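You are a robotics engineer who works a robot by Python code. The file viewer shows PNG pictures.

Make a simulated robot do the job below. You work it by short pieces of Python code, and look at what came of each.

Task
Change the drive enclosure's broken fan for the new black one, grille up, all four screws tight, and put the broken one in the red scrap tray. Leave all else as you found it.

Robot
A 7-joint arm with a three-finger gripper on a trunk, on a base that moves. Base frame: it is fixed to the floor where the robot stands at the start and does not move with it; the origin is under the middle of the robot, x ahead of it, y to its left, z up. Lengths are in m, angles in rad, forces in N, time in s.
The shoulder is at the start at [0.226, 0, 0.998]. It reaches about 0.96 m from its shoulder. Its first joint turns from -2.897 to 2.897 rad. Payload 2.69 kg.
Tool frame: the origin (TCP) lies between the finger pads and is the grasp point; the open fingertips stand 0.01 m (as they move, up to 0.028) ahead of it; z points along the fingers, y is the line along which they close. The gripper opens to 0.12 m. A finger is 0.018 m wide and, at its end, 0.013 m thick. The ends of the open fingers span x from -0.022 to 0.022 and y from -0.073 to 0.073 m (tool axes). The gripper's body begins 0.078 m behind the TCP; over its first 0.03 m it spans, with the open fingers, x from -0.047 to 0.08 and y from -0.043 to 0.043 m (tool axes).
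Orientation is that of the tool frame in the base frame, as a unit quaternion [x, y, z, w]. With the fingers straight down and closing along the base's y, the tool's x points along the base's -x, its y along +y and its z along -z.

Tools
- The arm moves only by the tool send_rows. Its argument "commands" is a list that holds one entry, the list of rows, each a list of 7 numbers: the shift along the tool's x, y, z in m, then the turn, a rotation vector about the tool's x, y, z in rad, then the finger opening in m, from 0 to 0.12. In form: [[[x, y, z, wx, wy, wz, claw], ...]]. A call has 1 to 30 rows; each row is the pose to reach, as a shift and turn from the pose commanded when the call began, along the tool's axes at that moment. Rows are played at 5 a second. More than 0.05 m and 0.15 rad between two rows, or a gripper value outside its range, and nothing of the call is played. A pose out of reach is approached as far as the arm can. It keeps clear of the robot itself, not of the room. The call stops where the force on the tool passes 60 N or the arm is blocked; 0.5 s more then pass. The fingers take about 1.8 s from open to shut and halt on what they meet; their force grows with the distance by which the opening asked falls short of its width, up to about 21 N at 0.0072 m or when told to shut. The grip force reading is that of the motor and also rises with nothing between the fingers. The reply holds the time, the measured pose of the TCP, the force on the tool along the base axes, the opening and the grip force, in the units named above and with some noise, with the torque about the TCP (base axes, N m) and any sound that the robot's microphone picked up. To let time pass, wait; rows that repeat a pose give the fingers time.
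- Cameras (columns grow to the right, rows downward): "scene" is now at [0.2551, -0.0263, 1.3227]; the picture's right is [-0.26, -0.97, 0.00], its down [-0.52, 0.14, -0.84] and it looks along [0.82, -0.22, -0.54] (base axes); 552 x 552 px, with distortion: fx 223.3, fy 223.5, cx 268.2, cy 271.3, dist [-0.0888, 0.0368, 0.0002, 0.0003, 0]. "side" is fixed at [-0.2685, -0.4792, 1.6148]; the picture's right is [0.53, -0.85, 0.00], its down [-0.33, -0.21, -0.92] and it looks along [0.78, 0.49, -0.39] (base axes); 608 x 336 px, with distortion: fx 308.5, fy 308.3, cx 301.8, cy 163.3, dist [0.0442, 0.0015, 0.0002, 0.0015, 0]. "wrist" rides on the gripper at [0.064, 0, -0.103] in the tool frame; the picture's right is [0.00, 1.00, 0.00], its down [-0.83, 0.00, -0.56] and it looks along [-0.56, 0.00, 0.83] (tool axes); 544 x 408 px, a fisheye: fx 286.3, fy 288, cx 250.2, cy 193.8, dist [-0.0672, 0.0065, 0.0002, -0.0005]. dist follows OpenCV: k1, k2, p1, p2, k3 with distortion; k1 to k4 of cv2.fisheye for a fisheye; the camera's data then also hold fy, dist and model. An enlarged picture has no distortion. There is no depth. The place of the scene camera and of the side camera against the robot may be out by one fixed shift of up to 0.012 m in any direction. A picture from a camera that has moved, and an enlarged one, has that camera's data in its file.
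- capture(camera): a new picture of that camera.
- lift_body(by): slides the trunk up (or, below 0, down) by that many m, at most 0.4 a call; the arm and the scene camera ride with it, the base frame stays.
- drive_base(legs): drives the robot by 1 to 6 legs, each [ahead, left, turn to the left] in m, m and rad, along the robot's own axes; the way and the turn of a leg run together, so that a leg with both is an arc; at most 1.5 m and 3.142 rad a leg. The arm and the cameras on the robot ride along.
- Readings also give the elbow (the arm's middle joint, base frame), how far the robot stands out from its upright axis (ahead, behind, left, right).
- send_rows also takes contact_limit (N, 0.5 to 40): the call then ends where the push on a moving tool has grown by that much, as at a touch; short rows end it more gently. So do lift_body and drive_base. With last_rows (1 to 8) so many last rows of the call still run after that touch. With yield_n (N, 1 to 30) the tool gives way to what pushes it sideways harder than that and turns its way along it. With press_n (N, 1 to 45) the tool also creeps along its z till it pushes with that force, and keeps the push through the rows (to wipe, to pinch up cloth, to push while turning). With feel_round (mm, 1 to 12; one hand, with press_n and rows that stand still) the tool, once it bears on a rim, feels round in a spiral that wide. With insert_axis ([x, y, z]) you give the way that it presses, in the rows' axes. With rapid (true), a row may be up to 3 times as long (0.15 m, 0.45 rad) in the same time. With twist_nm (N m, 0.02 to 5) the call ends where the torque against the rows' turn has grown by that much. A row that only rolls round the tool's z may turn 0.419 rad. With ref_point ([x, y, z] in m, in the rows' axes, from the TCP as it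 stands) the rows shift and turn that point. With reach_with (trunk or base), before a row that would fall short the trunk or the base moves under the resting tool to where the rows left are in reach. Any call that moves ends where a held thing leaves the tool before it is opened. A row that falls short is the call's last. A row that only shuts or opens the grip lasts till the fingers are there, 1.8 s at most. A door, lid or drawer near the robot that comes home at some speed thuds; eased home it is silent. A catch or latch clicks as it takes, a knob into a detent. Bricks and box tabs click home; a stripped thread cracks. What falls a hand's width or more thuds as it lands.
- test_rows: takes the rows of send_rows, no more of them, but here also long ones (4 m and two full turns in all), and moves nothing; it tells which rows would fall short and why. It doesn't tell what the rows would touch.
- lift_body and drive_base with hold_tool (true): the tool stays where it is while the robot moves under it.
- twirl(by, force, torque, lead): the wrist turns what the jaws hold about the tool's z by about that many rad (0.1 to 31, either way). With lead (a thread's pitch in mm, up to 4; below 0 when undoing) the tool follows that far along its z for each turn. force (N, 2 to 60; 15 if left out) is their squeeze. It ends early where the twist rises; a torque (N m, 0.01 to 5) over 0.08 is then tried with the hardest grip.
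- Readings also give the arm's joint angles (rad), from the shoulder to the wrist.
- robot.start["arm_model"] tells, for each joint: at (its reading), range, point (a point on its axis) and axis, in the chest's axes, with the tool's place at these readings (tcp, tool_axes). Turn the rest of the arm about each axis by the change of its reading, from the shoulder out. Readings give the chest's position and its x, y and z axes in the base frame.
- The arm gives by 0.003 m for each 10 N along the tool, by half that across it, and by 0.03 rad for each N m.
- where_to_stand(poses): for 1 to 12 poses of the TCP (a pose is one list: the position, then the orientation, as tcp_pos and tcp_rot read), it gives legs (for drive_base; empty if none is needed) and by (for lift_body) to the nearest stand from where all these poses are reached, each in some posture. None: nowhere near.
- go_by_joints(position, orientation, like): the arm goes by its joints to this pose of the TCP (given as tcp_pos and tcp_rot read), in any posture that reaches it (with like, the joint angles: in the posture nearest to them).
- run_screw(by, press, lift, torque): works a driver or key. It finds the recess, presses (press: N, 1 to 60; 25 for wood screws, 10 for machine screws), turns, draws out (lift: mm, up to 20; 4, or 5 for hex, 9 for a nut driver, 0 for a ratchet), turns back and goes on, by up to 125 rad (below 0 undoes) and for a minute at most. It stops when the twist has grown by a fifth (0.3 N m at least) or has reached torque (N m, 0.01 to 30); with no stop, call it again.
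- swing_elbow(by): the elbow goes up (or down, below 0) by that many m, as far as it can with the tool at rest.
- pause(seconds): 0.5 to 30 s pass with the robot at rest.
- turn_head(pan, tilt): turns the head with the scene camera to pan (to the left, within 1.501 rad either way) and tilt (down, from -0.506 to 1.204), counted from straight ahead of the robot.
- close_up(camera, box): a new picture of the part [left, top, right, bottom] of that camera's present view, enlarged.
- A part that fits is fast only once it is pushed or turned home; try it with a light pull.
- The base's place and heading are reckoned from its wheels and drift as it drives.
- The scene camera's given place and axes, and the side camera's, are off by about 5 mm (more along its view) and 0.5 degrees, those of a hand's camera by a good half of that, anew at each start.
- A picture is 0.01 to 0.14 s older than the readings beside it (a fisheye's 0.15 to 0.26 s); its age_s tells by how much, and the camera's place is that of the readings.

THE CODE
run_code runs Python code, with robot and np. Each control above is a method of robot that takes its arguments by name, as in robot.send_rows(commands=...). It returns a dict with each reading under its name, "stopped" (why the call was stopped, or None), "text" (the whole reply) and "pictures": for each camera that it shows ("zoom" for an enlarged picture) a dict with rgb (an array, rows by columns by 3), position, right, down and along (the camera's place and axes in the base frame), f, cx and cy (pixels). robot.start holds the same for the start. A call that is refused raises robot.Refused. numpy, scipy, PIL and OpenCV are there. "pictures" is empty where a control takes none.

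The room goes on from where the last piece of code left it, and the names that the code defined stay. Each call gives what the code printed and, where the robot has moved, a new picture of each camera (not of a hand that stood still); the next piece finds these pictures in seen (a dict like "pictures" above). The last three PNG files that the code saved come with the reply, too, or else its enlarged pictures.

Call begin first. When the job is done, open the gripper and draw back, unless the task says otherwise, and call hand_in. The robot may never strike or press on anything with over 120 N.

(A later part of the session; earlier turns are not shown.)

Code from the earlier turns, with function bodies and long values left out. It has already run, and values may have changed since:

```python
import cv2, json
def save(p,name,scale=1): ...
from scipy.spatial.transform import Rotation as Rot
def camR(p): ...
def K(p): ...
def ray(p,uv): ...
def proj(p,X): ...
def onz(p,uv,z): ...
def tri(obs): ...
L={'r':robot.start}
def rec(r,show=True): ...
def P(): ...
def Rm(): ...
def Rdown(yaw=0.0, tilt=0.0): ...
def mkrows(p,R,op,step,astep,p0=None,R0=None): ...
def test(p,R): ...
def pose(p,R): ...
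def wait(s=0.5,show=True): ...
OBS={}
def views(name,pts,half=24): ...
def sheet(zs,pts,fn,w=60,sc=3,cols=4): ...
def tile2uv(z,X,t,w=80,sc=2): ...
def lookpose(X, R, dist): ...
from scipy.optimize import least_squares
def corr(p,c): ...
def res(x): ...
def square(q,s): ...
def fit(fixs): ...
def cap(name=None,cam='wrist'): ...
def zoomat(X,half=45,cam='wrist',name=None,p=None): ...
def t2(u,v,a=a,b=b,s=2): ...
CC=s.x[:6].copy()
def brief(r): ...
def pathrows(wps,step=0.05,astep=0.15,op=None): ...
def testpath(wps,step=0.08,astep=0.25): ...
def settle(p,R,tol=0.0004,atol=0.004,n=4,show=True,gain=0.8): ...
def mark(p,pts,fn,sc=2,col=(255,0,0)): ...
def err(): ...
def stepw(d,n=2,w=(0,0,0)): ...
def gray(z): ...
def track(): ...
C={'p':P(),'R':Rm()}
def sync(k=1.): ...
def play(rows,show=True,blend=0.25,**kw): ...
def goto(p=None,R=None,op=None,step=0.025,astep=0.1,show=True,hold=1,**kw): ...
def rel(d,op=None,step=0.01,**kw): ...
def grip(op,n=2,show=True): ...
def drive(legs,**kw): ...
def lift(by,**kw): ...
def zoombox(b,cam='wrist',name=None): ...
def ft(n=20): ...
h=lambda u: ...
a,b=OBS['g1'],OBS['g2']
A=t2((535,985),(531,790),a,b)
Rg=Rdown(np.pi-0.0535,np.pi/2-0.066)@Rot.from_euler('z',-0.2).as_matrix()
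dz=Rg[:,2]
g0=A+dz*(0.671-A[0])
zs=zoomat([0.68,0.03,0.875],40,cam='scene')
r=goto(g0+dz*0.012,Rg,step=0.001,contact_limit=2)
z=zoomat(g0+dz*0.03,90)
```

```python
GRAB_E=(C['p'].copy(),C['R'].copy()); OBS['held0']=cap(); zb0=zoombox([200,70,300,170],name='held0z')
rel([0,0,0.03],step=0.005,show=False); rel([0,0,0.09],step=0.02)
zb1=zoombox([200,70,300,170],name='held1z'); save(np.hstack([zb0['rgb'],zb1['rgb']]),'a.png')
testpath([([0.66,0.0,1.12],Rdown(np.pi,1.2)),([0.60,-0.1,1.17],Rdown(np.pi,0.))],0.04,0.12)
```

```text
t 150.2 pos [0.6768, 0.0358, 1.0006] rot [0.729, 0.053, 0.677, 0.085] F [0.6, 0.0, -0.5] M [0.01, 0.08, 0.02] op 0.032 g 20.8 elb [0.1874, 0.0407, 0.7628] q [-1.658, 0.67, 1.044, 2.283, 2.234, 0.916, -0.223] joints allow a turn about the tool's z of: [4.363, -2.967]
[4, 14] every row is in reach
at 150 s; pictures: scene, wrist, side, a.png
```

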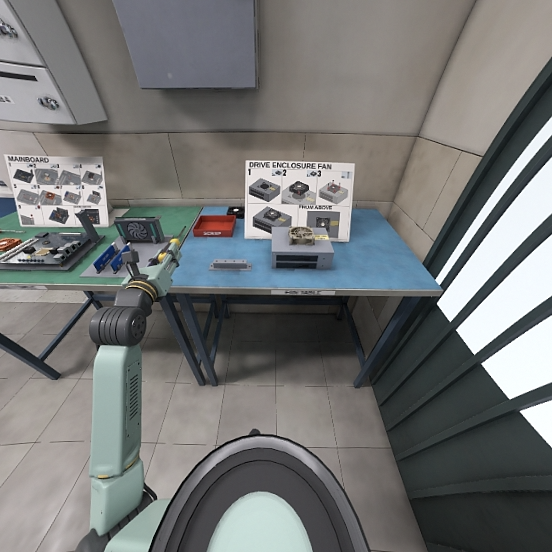

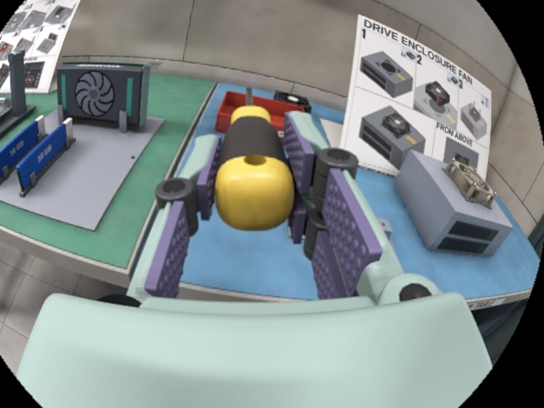

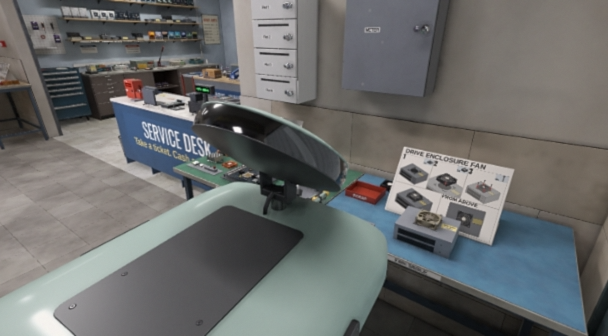

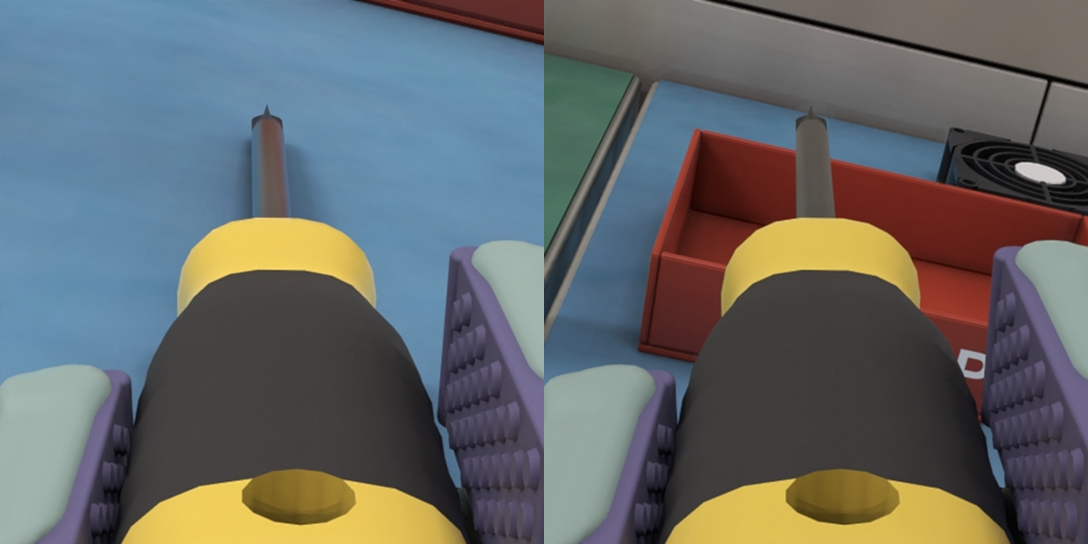

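```python
goto([0.66,0.0,1.12],Rdown(np.pi,1.2),show=False); goto([0.60,-0.1,1.20],Rdown(np.pi,0.))
goto([0.56,-0.25,1.20],Rdown(np.pi/2,0.))
drive([[0.25,-0.05,0]])
```

```text
DEVIATION [ 0.0023  0.0046 -0.004 ] 0.04852911801059466
t 154.9 pos [0.6023, -0.0954, 1.196] rot [1.0, -0.002, 0.024, 0.003] F [0.4, 0.3, 0.0] M [-0.01, 0.04, -0.01] op 0.032 g 21.1 elb [0.3188, 0.054, 1.2433] q [-1.169, 2.155, 1.063, 1.45, 0.995, 2.016, -0.583] out of reach, approached as far as the arm can: row 13 (row 13: joint 2, 6 at its end (1 is at the shoulder); short by 0.006 m and 0.052 rad) | joints allow a turn about the tool's z of: [3.491, -2.269]
DEVIATION [ 0.0017  0.0049 -0.0056] 0.04824727828362619
t 158.5 pos [0.5617, -0.2451, 1.1944] rot [-0.706, 0.708, -0.018, 0.016] F [-0.8, -0.3, -0.5] M [-0.01, -0.03, 0.04] op 0.032 g 21.2 elb [0.3748, 0.0142, 1.2459] q [-0.922, 2.147, 0.958, 1.616, 0.923, 2.016, 0.534] joints allow a turn about the tool's z of: [2.443, -3.491]
t 160.7 pos [0.8157, -0.2993, 1.1947] rot [-0.706, 0.708, -0.019, 0.014] F [-0.4, 0.0, 0.3] M [0.01, 0.0, -0.04] op 0.032 g 20.6 elb [0.6283, -0.0396, 1.2446] q [-0.922, 2.147, 0.958, 1.616, 0.923, 2.016, 0.532] 
[0.2007, -0.2504, -0.008]
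at 161 s; pictures: scene, wrist, side
```

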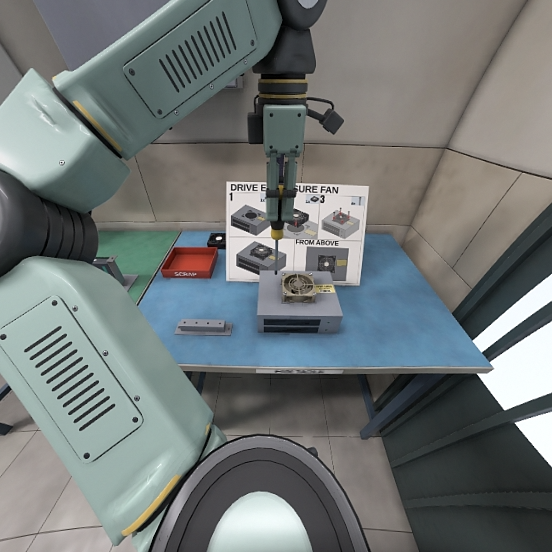

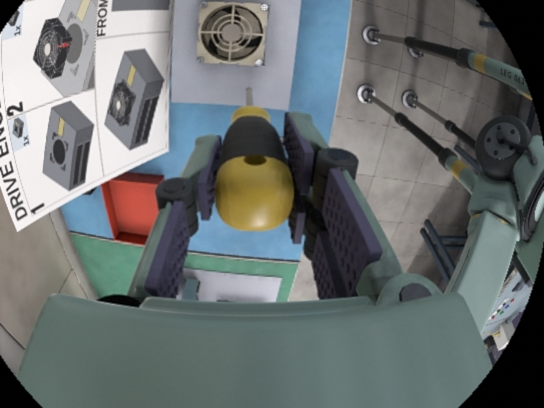

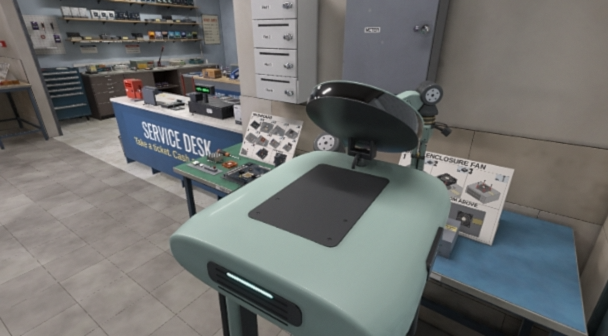

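```python
print(L['r']['trunk travel left (down, up)'])
rec(robot.turn_head(pan=-0.15,tilt=0.65),False)
goto([0.78,-0.27,1.15],Rdown(np.pi/2))
tiles=[];TZ=[]
for yaw in [0,np.pi/2,np.pi,1.5*np.pi]:
    goto([0.78,-0.27,1.15],Rdown(yaw),astep=0.14); wait(0.5,False)
    z=zoomat([0.78,-0.27,1.02],36,cam='scene'); TZ.append((z,P(),Rm(),C['p'].copy(),C['R'].copy()))
    tiles.append(z['rgb'][:,176:376])
save(np.hstack(tiles),'a.png',1.8)
```

```text
[-0.609, 0.004]
t 162.9 pos [0.7802, -0.27, 1.1513] rot [-0.705, 0.709, 0.001, 0.0] F [0.2, 0.4, -1.3] M [0.02, 0.02, 0.02] op 0.032 g 21.0 elb [0.6079, 0.0006, 1.2165] q [-1.051, 2.051, 0.916, 1.813, 0.883, 1.998, 0.483] joints allow a turn about the tool's z of: [2.443, -3.491]
t 165.6 pos [0.779, -0.2691, 1.1485] rot [-0.001, 1.0, -0.001, -0.001] F [0.1, -0.2, -0.7] M [-0.02, 0.01, -0.01] op 0.032 g 20.9 elb [0.6138, 0.0029, 1.2098] q [-1.037, 2.03, 0.904, 1.819, 0.894, 2.012, 2.032] joints allow a turn about the tool's z of: [0.873, -5.061]
t 169.2 pos [0.7805, -0.2705, 1.1498] rot [-0.707, 0.707, 0.0, 0.0] F [-0.5, -0.5, -0.9] M [-0.03, 0.0, -0.01] op 0.032 g 21.0 elb [0.5835, -0.0044, 1.2397] q [-1.119, 2.131, 0.96, 1.819, 0.833, 1.918, 0.548] joints allow a turn about the tool's z of: [2.443, -3.491]
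t 172.4 pos [0.7792, -0.2668, 1.1504] rot [1.0, 0.0, -0.001, 0.001] F [0.0, 0.0, -0.8] M [-0.01, 0.03, 0.01] op 0.032 g 21.0 elb [0.5875, -0.0005, 1.2367] q [-1.119, 2.121, 0.953, 1.82, 0.836, 1.927, -1.028] joints allow a turn about the tool's z of: [4.014, -1.92]
t 176.0 pos [0.7806, -0.2697, 1.15] rot [0.707, 0.707, 0.001, 0.0] F [0.5, -0.6, -0.7] M [0.03, -0.03, 0.0] op 0.032 g 21.0 elb [0.5756, -0.0064, 1.2484] q [-1.145, 2.161, 0.977, 1.819, 0.813, 1.892, -2.566] joints allow a turn about the tool's z of: [5.585, -0.349]
at 176 s; pictures: scene, wrist, side, a.png
```

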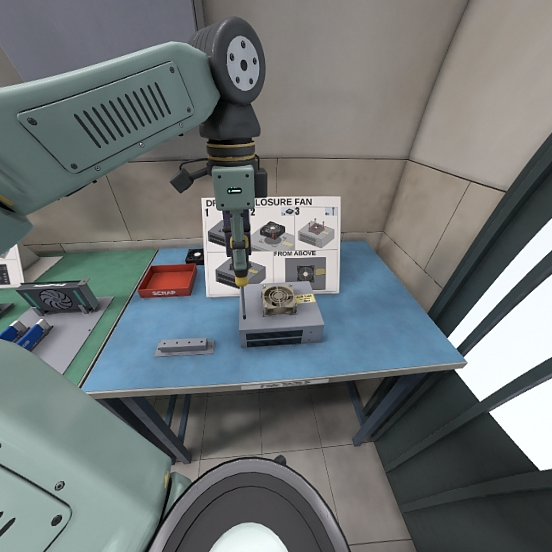

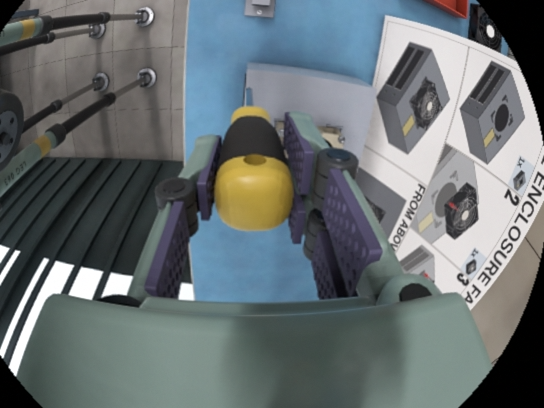

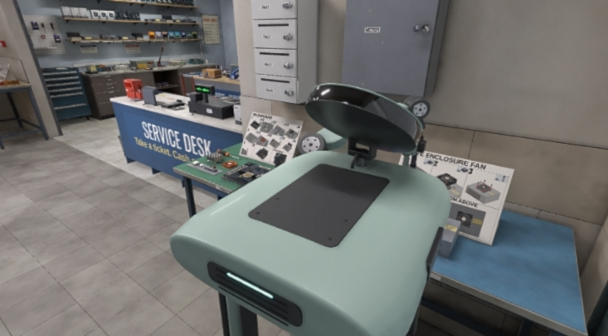

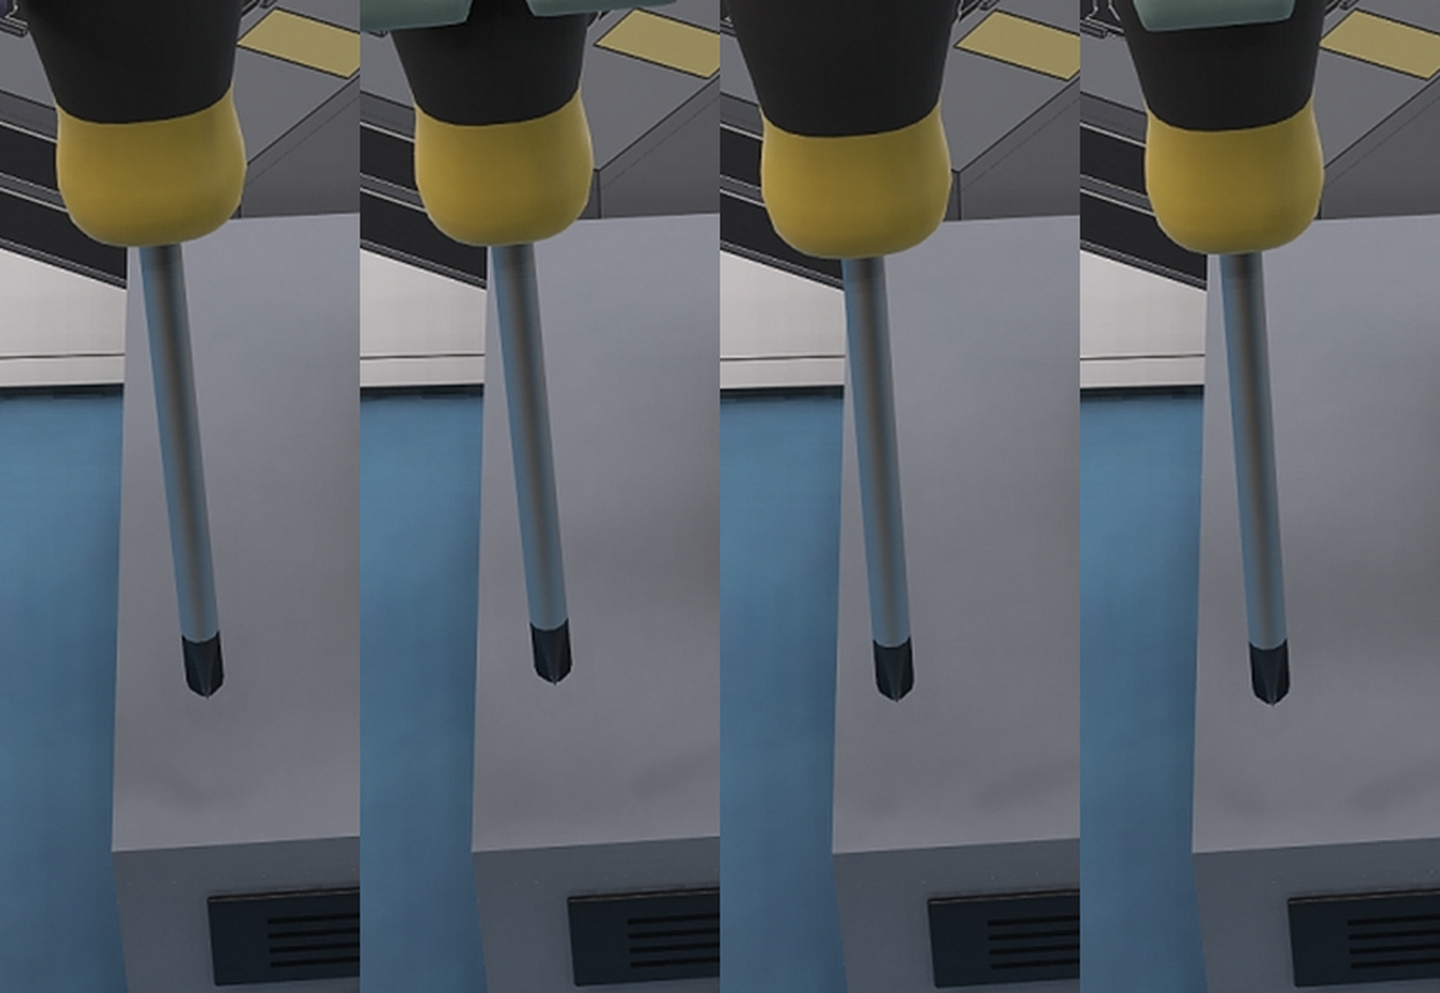

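```python
CT=[]
def logcam():
    p=robot.capture(camera='wrist')['pictures']['wrist']
    CT.append((Rm().T@(p['position']-P()),Rm().T@camR(p),C['R'].T@(p['position']-C['p']),C['R'].T@camR(p)))
for yaw,pp in [(4.0,[0.78,-0.27,1.165]),(np.pi,[0.80,-0.29,1.17]),(2.4,[0.82,-0.30,1.175]),(np.pi/2,[0.84,-0.32,1.175]),(0.8,[0.85,-0.34,1.175]),(0.8,[0.85,-0.36,1.17]),(np.pi/2,[0.846,-0.34,1.175])]:
    goto(pp,Rdown(yaw),astep=0.14,show=False); wait(0.5,False); logcam()
print(np.array([np.r_[c[0],c[2]] for c in CT])*1000)
Rct=Rot.from_matrix([c[1] for c in CT]).mean(); print(Rct.as_matrix())
print(np.array([np.r_[(Rct.inv()*Rot.from_matrix(c[1])).as_rotvec(),(Rct.inv()*Rot.from_matrix(c[3])).as_rotvec()] for c in CT])*1000)
z=zoombox([195,10,305,120],name='h1'); save(z,'a.png',2)
brief(L['r'])
```

```text
[[  63.8851   -0.095  -104.6536   64.2052    0.3597 -104.8882]
 [  63.8997   -0.3388 -105.4997   63.6       0.3    -104.3   ]
 [  64.6565    0.3148 -103.2799   64.1623    0.2836 -104.1701]
 [  63.8       1.1089 -102.9035   64.8502    0.2065 -102.7002]
 [  64.6276    1.0379 -102.6517   64.7926   -0.1479 -102.7452]
 [  65.1238   -0.7372 -103.3809   65.1103    0.2868 -103.7   ]
 [  62.9       0.2    -102.9      64.2       1.1    -103.15  ]]
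[[ 0.0049 -0.8311 -0.5561]
 [ 1.      0.0038  0.0031]
 [-0.0004 -0.5561  0.8311]]
[[ 0.0296 -2.53    1.2483 -0.5995 -1.0373  1.4676]
 [ 3.6142  1.5027 -1.9615  3.6254 -1.2707 -1.4065]
 [-2.1699  0.492  -1.5436 -0.7685  0.0544 -1.852 ]
 [-0.4857 -2.0869  0.6077 -0.4783 -3.4564 -1.1602]
 [ 0.2379  2.8665  1.8325  0.5684  1.6409  0.0045]
 [-1.0206  0.0354  0.215   0.8171  0.792   0.5021]
 [-0.2055 -0.2796 -0.3984 -0.2055 -0.2796 -0.3984]]
t 190.6 pos [0.8448, -0.3417, 1.1753] rot [-0.707, 0.707, 0.0, 0.0] F [0.7, -0.9, -0.4] M [0.02, 0.01, 0.0] op 0.032 g 20.9 elb [0.6597, -0.0774, 1.2429] q [-0.764, 2.161, 1.096, 1.525, 0.941, 1.986, 0.518] mean force: [-0.08, 0.01, -1.0]
at 191 s; pictures: scene, wrist, side, a.png
```

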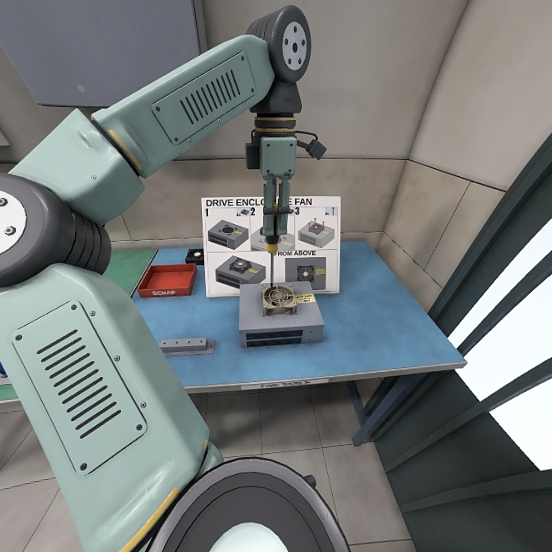

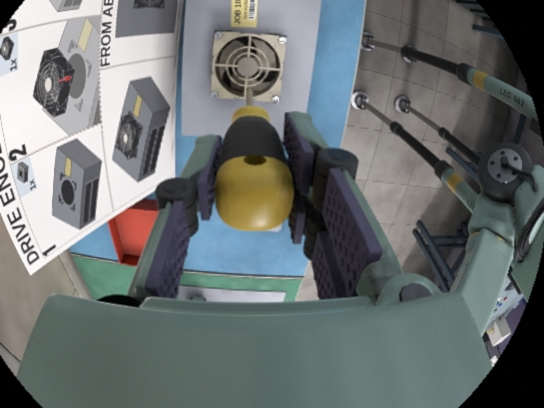

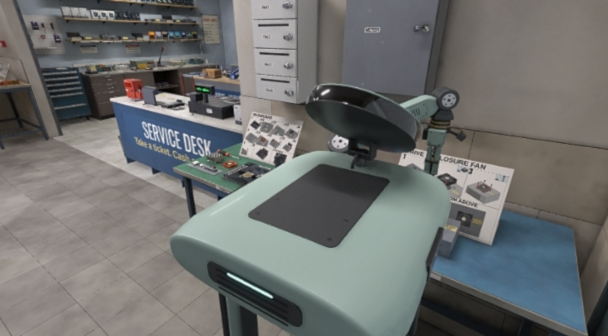

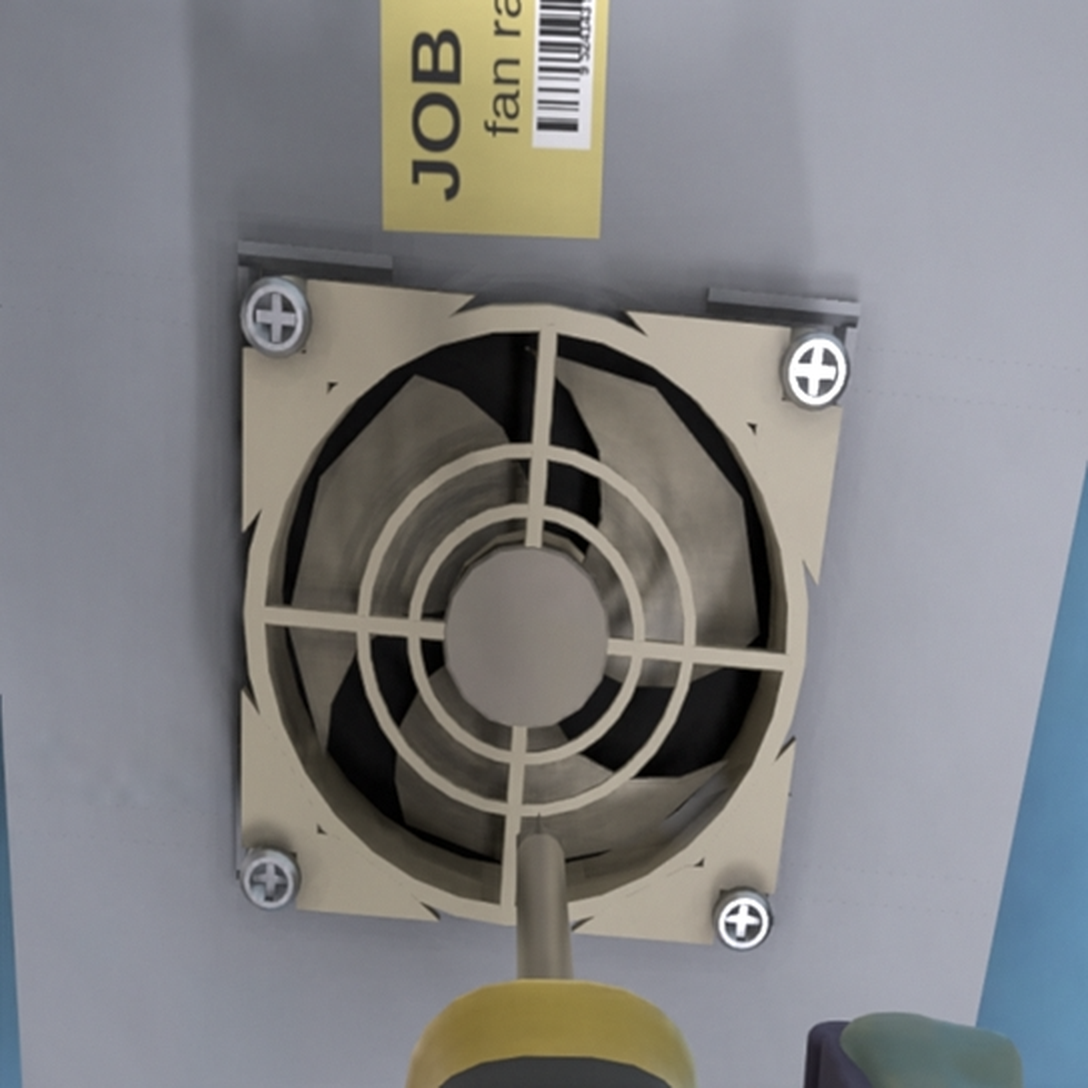

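```python
CAMT=dict(p=np.mean([np.r_[c[0],c[2]] for c in CT],0).reshape(2,3).mean(0),R=Rct.as_matrix())
def campose(z,p,R):
    q=dict(z); q['position']=p+R@CAMT['p']; q['right'],q['down'],q['along']=(R@CAMT['R']).T
    return corr(q,CC)
def toolcam(z): return campose(z,np.zeros(3),np.eye(3))
z=OBS['h1']; uv=h([(815,370),(743,919),(274,318),(268,880)])
X=onz(z,uv,0.9638); print(X,[np.linalg.norm(X[a]-X[b]) for a,b in [(0,1),(2,3),(0,2),(1,3)]])
print(onz(campose(z,C['p'],C['R']),uv,0.9638))
zt=toolcam(z)
print('axis pts',onz(zt,h((539,835)),0.184),onz(zt,h((538,815)),0.181),onz(zt,h((540,856)),0.172))
# scene fit
tips=[(208,698),(195,684),(177,701),(193,705)]; roots=[(160,245),(152,245),(143,257),(161,253)]
for mode in [1,3]:
    def res(x):
        o=[]
        for T,u,v in zip(TZ,tips,roots):
            for pt,w,off in [(np.r_[x[:2],0.184],u,x[2:4]),(np.r_[x[4:6],0.09],v,x[6:8])]:
                o.append(proj(T[0],T[mode]+T[mode+1]@pt)+off*1000-(np.array(w)/1.8+[176,0]))
        return np.concatenate(o)
    s=least_squares(res,np.zeros(8)); print(s.x,np.round(s.fun,1))
```

```text
[[ 0.8098 -0.3923  0.9638]
 [ 0.8151 -0.3217  0.9638]
 [ 0.8807 -0.3977  0.9638]
 [ 0.8862 -0.3269  0.9638]] [np.float64(0.07084200438954905), np.float64(0.07093542630777959), np.float64(0.07106153198717477), np.float64(0.0712333515257714)]
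[[ 0.8104 -0.3924  0.9638]
 [ 0.8158 -0.3217  0.9638]
 [ 0.8814 -0.3978  0.9638]
 [ 0.8869 -0.327   0.9638]]
axis pts [-0.0008 -0.0009  0.184 ] [ 0.0024 -0.001   0.181 ] [-0.0008 -0.0008  0.172 ]
[-0.0005 -0.0018 -0.0073 -0.0235 -0.0014 -0.0005 -0.0065 -0.0284] [-1.7  1.5 -1.5  3.2  3.2  0.4  2.4 -0.5 -4.6  1.3 -4.1  1.6  3.1 -3.2  3.2 -4.4]
[ 0.0001 -0.0021 -0.0098 -0.0224 -0.0008 -0.0009 -0.0092 -0.0269] [-0.4 -0.2  0.4  1.1  0.   0.2 -1.  -0.7  0.  -0.7  0.7 -0.3  0.4  0.7 -0.  -0. ]
at 191 s; pictures: none, as the robot has not moved
```

```python
SCR=onz(campose(z,C['p'],C['R']),uv,0.9638)
TIP=np.array([-0.0006,-0.001,0.184])
def tipto(X,R,**kw): return goto(np.array(X)-R@TIP,R,**kw)
def look2(X,fn='a.png',hw=22,hs=18):
    wait(0.5,False)
    zw=zoomat(X,hw); zs=zoomat(np.array(X)+SOFF,hs,cam='scene')
    a=zw['rgb']; b=cv2.resize(zs['rgb'],(a.shape[1],a.shape[0]))
    save(np.hstack([a,b]),fn,1.3); return zw,zs
SOFF=np.array([0,0.003,0.008])
Rs=Rdown(np.pi/2)
tipto(SCR[1]+[0,0,0.025],Rs,show=False); tipto(SCR[1]+[0,0,0.008],Rs,step=0.006)
zw,zs=look2(SCR[1])
```

```text
t 192.5 pos [0.8158, -0.3217, 1.1549] rot [-0.707, 0.707, 0.0, -0.001] F [-0.9, 0.0, 0.0] M [-0.01, 0.0, 0.0] op 0.032 g 20.7 elb [0.646, -0.0444, 1.2349] q [-0.88, 2.117, 1.03, 1.686, 0.911, 1.958, 0.468] joints allow a turn about the tool's z of: [2.443, -3.491]
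at 193 s; pictures: scene, wrist, side, a.png
```

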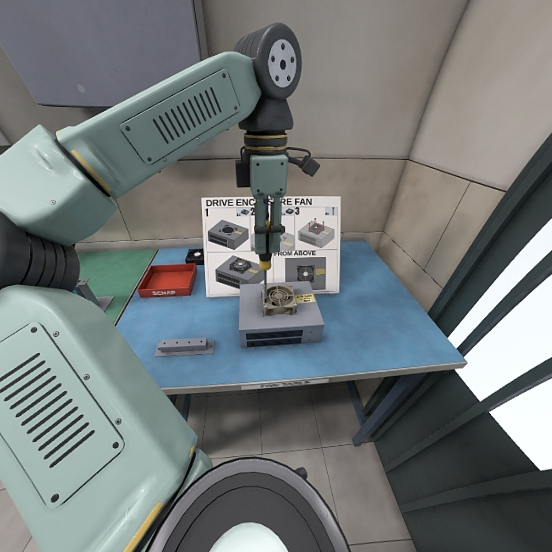

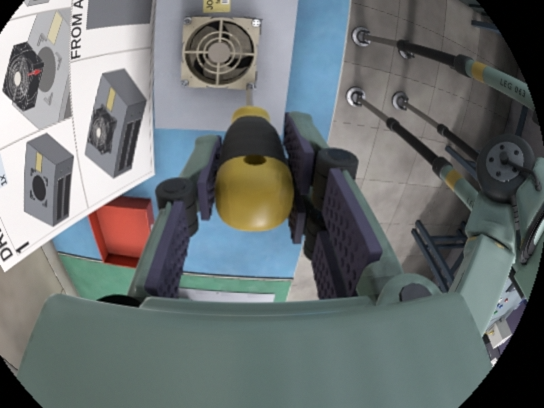

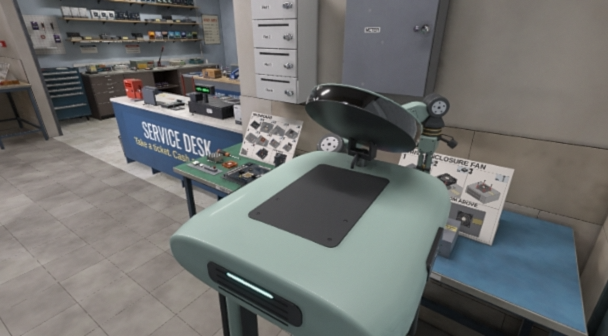

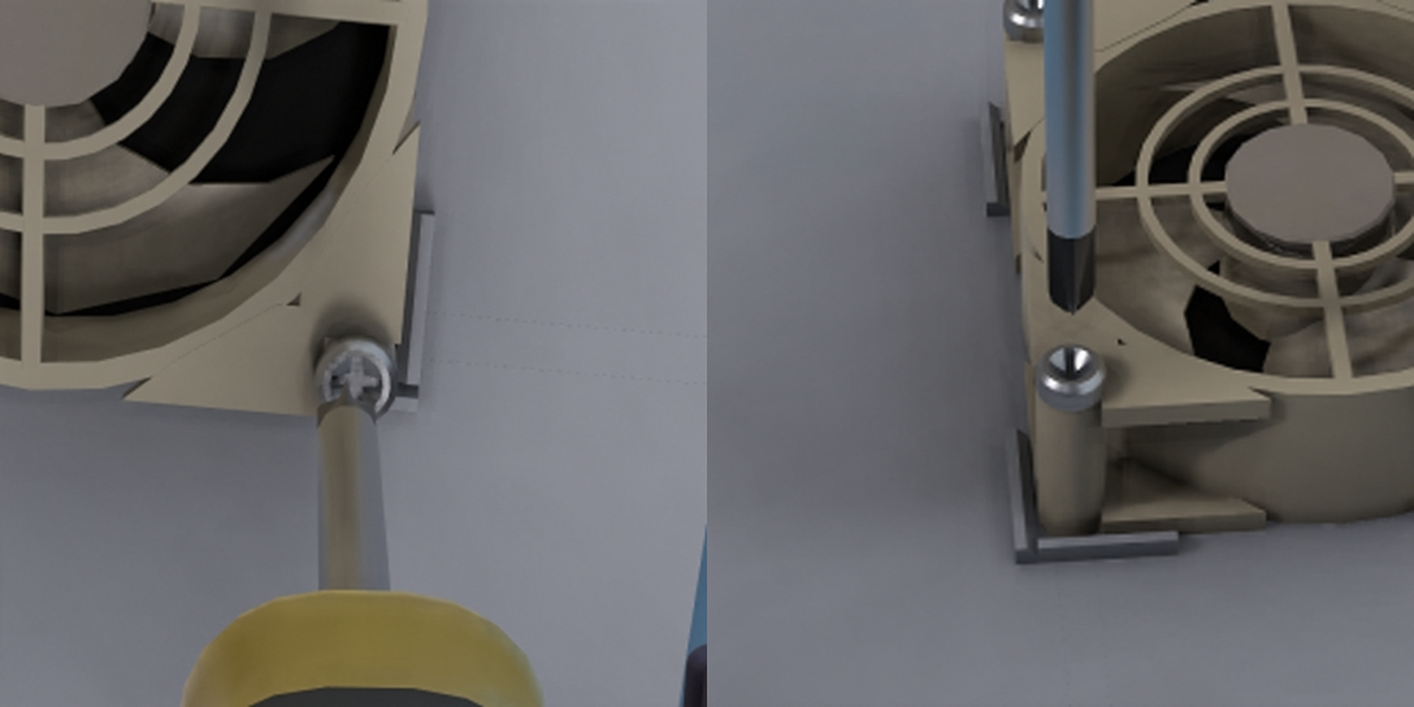

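```python
DX=np.array([-0.0011,0,0])
tipto(SCR[1]+DX+[0,0,0.012],Rs,show=False); tipto(SCR[1]+DX+[0,0,0.006],Rs,step=0.006)
zw,zs=look2(SCR[1],'a.png')
r=rec(robot.run_screw(by=-12.5,press=10,lift=4)); sync(); print(r['text'])
zw,zs=look2(SCR[1],'b.png')
```

```text
t 194.3 pos [0.8117, -0.321, 1.1533] rot [-0.707, 0.707, 0.0, 0.0] F [0.4, 0.5, -1.5] M [-0.02, 0.02, 0.04] op 0.032 g 21.0 elb [0.6439, -0.042, 1.2349] q [-0.887, 2.114, 1.025, 1.7, 0.908, 1.955, 0.461] joints allow a turn about the tool's z of: [2.443, -3.491]
t 245.3 pos [0.8154, -0.322, 1.1453] rot [0.981, -0.192, 0.001, 0.004] F [-0.2, -0.6, -1.1] M [0.01, 0.03, 0.01] op 0.032 g 21.2 elb [0.6271, -0.0427, 1.2483] q [-0.934, 2.171, 1.077, 1.71, 0.866, 1.878, -0.67] turned: -12.479
time: 245.3
tcp_pos: [0.8154, -0.322, 1.1453]
tcp_rot: [0.981, -0.192, 0.001, 0.004]
force: [-0.2, -0.6, -1.1]
moment: [0.01, 0.03, 0.01]
opening: 0.032
grasp_force: 21.2
joint angles: [-0.934, 2.171, 1.077, 1.71, 0.866, 1.878, -0.67]
elbow: [0.6271, -0.0427, 1.2483]
trunk travel left (down, up): [-0.609, 0.004]
robot x, y, heading: [0.2012, -0.2505, -0.008]
stands out: [0.698, 0.306, 0.306, 0.306]
chest position: [0.3291, -0.2523, 1.0312]
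chest axes: [[1.0, -0.0073, 0.0001], [0.0073, 1.0, 0.0], [-0.0001, 0.0, 1.0]]
head pan, tilt: [-0.15, 0.651]
turned: -12.479
at 246 s; pictures: scene, wrist, side, a.png, b.png
```

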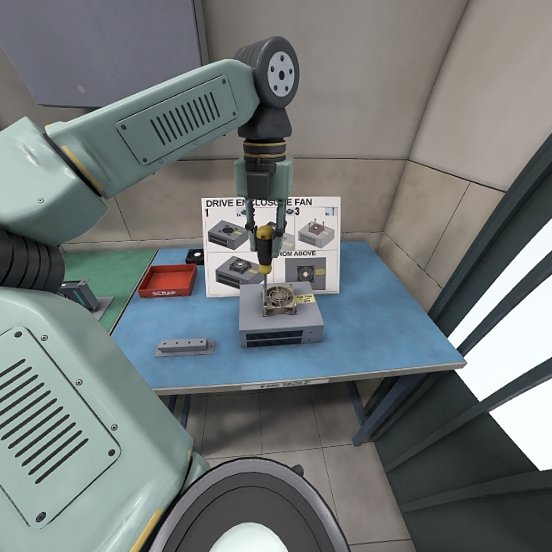

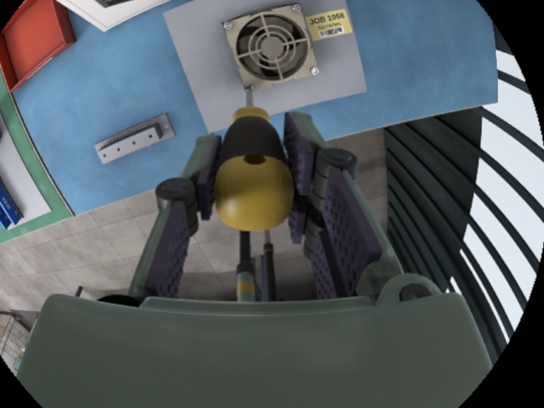

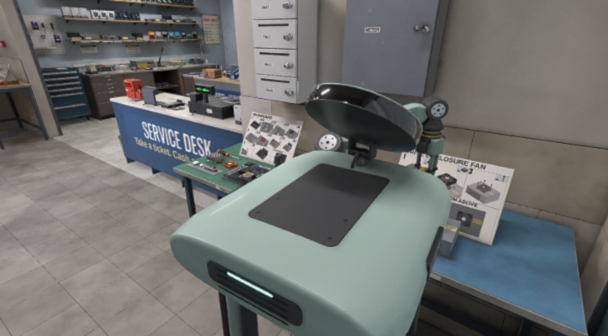

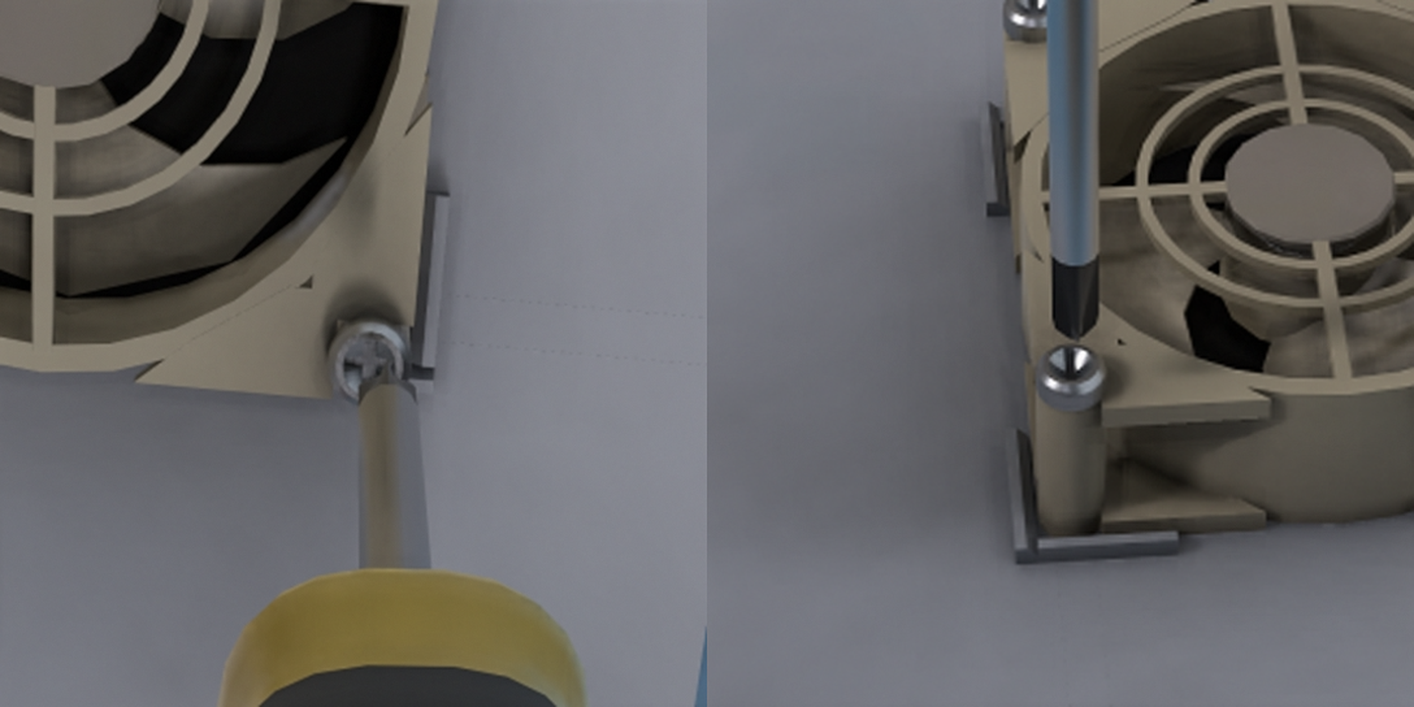

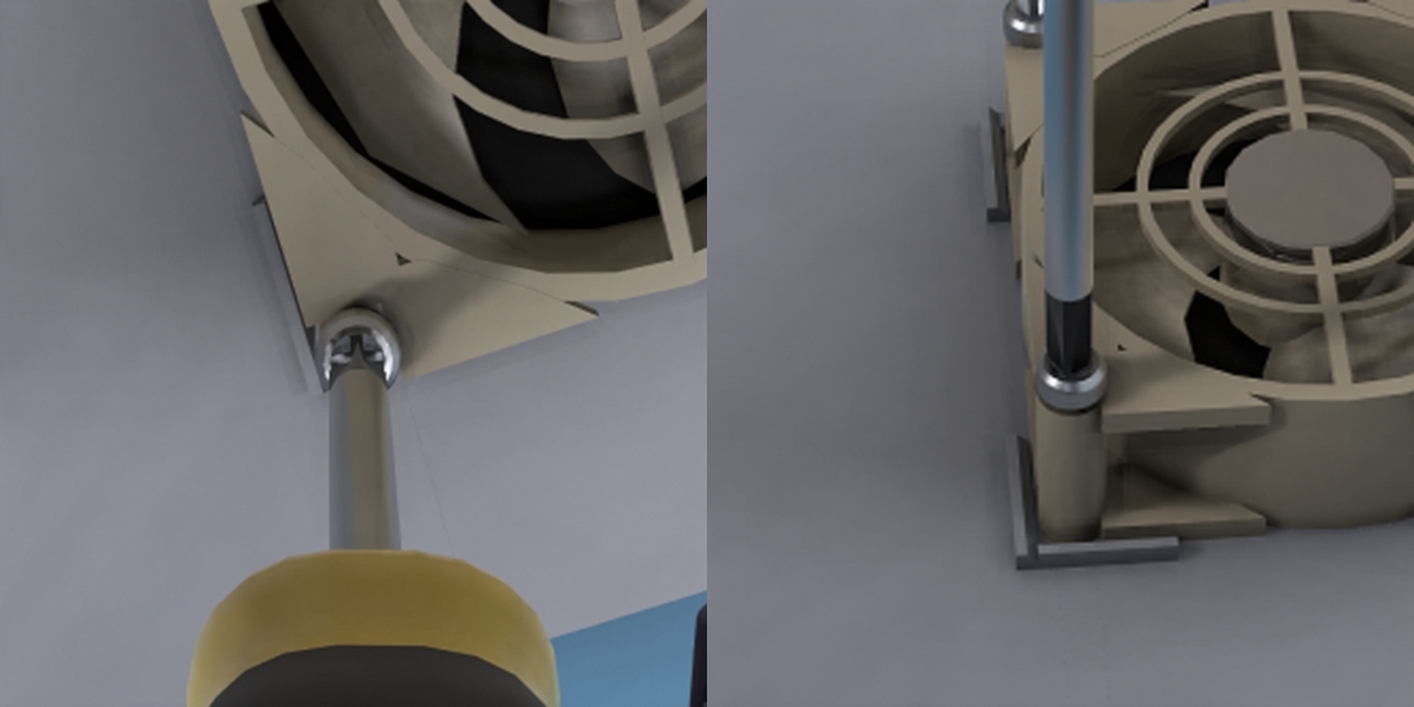

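```python
import time
def scz(X,hs=14): 
    return zoomat(np.array(X)+SOFF,hs,cam='scene')['rgb']
ims=[scz(SCR[1])]
def rs(**kw):
    t=time.time(); r=rec(robot.run_screw(**kw)); sync(); print('wall',round(time.time()-t,1),'stopped',r['stopped']); return r
rs(by=-19,press=10,lift=4); ims.append(scz(SCR[1]))
save(np.hstack(ims),'a.png',1.2)
```

```text
t 298.6 pos [0.815, -0.3209, 1.1507] rot [0.906, -0.423, 0.003, 0.006] F [0.8, 0.3, -1.1] M [0.06, -0.01, 0.0] op 0.032 g 20.6 elb [0.6254, -0.0419, 1.2474] q [-0.932, 2.175, 1.07, 1.693, 0.862, 1.887, -0.176] turned: -11.31
wall 54.3 stopped None
at 299 s; pictures: scene, wrist, side, a.png
```

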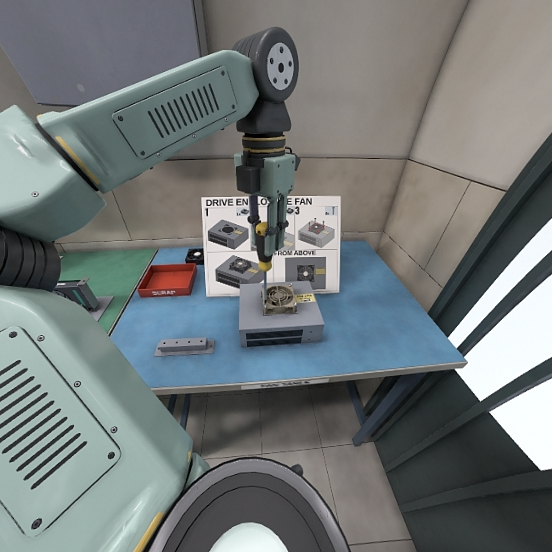

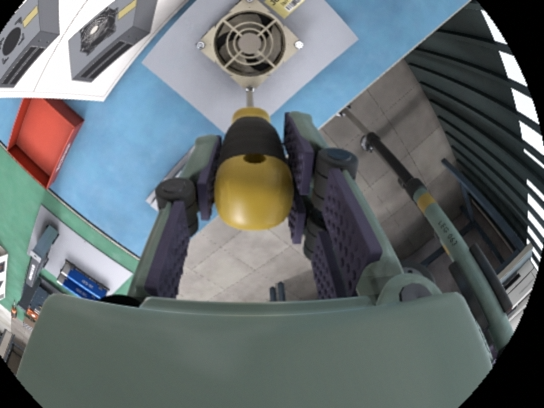

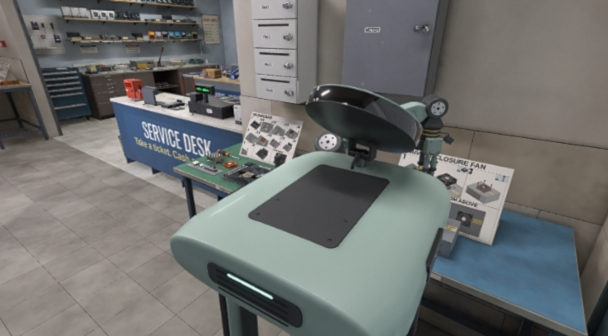

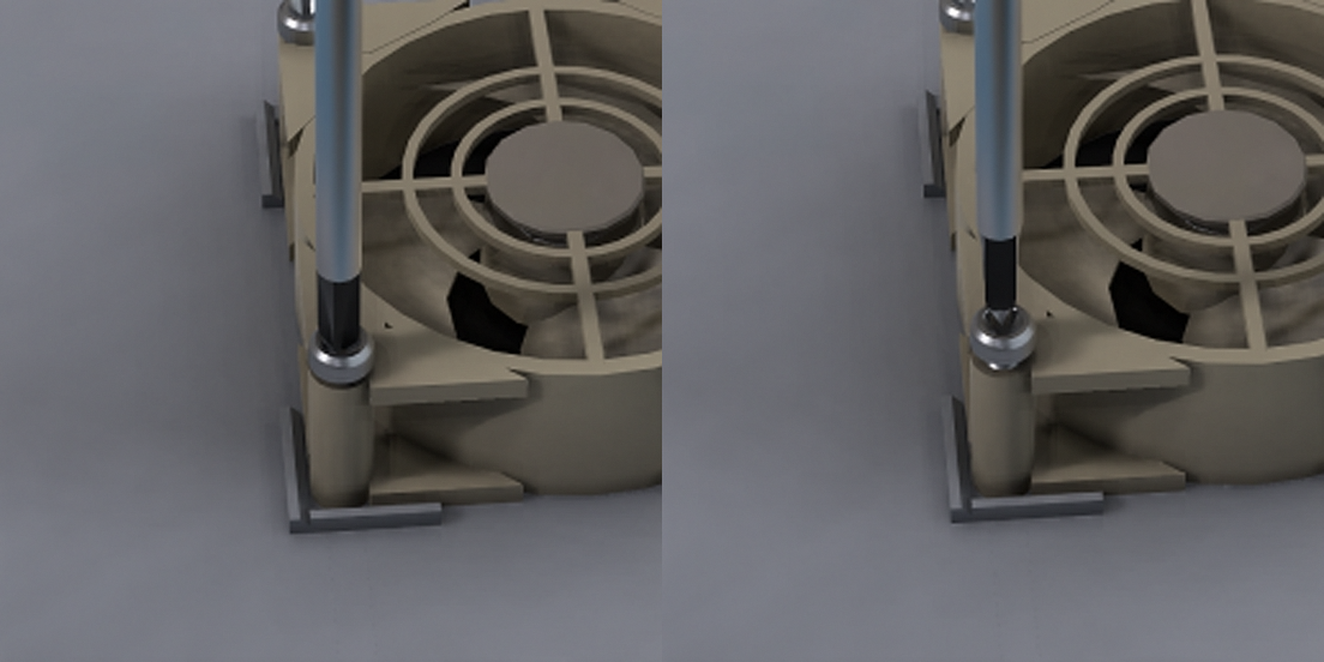

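```python
rs(by=-19,press=10,lift=4); ims.append(scz(SCR[1]))
rs(by=-19,press=10,lift=4); ims.append(scz(SCR[1]))
save(np.hstack([i[150:450,200:400] for i in ims]),'a.png',2)
```

```text
t 354.3 pos [0.8153, -0.32, 1.1518] rot [0.801, 0.598, 0.006, -0.003] F [0.2, 0.2, -0.6] M [0.01, 0.01, 0.02] op 0.032 g 21.1 elb [0.6285, -0.0463, 1.251] q [-0.918, 2.176, 1.066, 1.695, 0.88, 1.908, -2.346] turned: -15.464
wall 62.5 stopped None
t 401.7 pos [0.8151, -0.3213, 1.1519] rot [0.892, 0.451, 0.007, -0.001] F [-0.1, 1.3, -1.0] M [0.02, -0.03, -0.02] op 0.032 g 20.9 elb [0.6284, -0.0452, 1.2499] q [-0.927, 2.175, 1.063, 1.705, 0.88, 1.899, -2.0] turned: -17.506
wall 61.2 stopped None
at 402 s; pictures: scene, wrist, side, a.png
```

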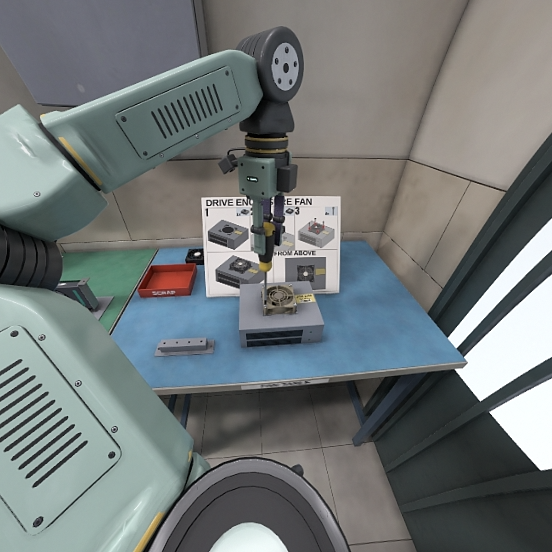

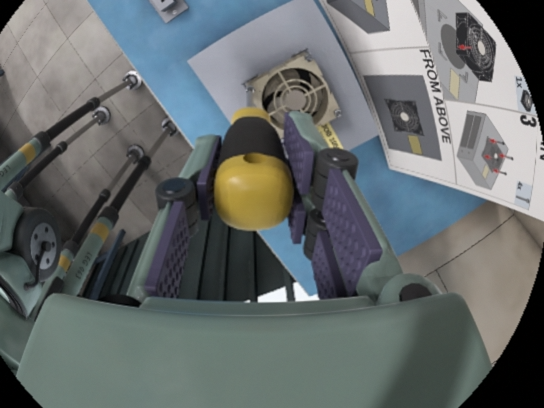

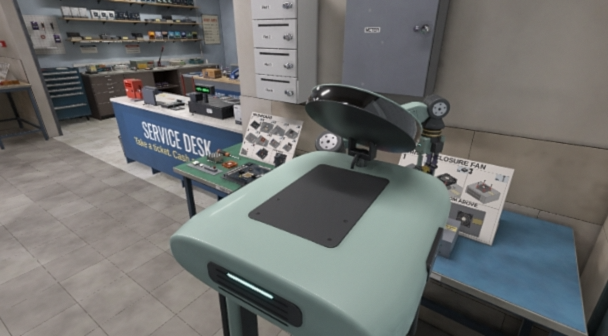

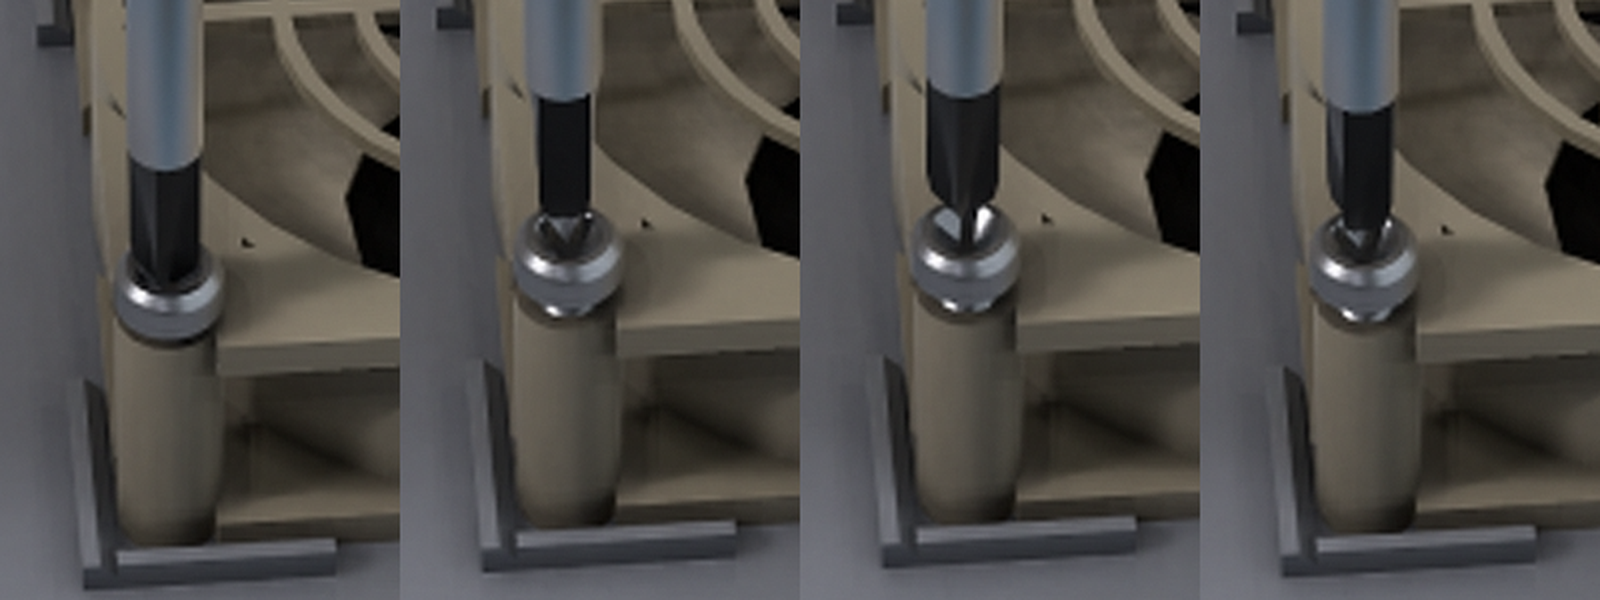

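```python
def over(i,dx=(0,0),hgt=0.006,R=None,fn='a.png',far=True):
    R=Rs if R is None else R
    X=SCR[i]+np.r_[dx,0]
    if far:
        tipnow=C['p']+C['R']@TIP
        if tipnow[2]<SCR[i][2]+0.014: rel([0,0,SCR[i][2]+0.016-tipnow[2]],step=0.004,show=False)
        tipto(X+[0,0,0.018],R,show=False,astep=0.14,step=0.015)
    else: tipto(X+[0,0,hgt+0.005],R,show=False)
    tipto(X+[0,0,hgt],R,step=0.006)
    return look2(SCR[i],fn)
over(0)
```

```text
t 407.8 pos [0.8078, -0.3932, 1.154] rot [0.707, -0.707, -0.001, 0.001] F [-0.4, 0.6, -0.6] M [0.03, 0.0, 0.01] op 0.032 g 20.5 elb [0.6926, -0.0937, 1.2232] q [-0.646, 2.084, 1.03, 1.642, 0.958, 1.997, 0.284] joints allow a turn about the tool's z of: [2.618, -3.316]
at 408 s; pictures: scene, wrist, side, a.png
```

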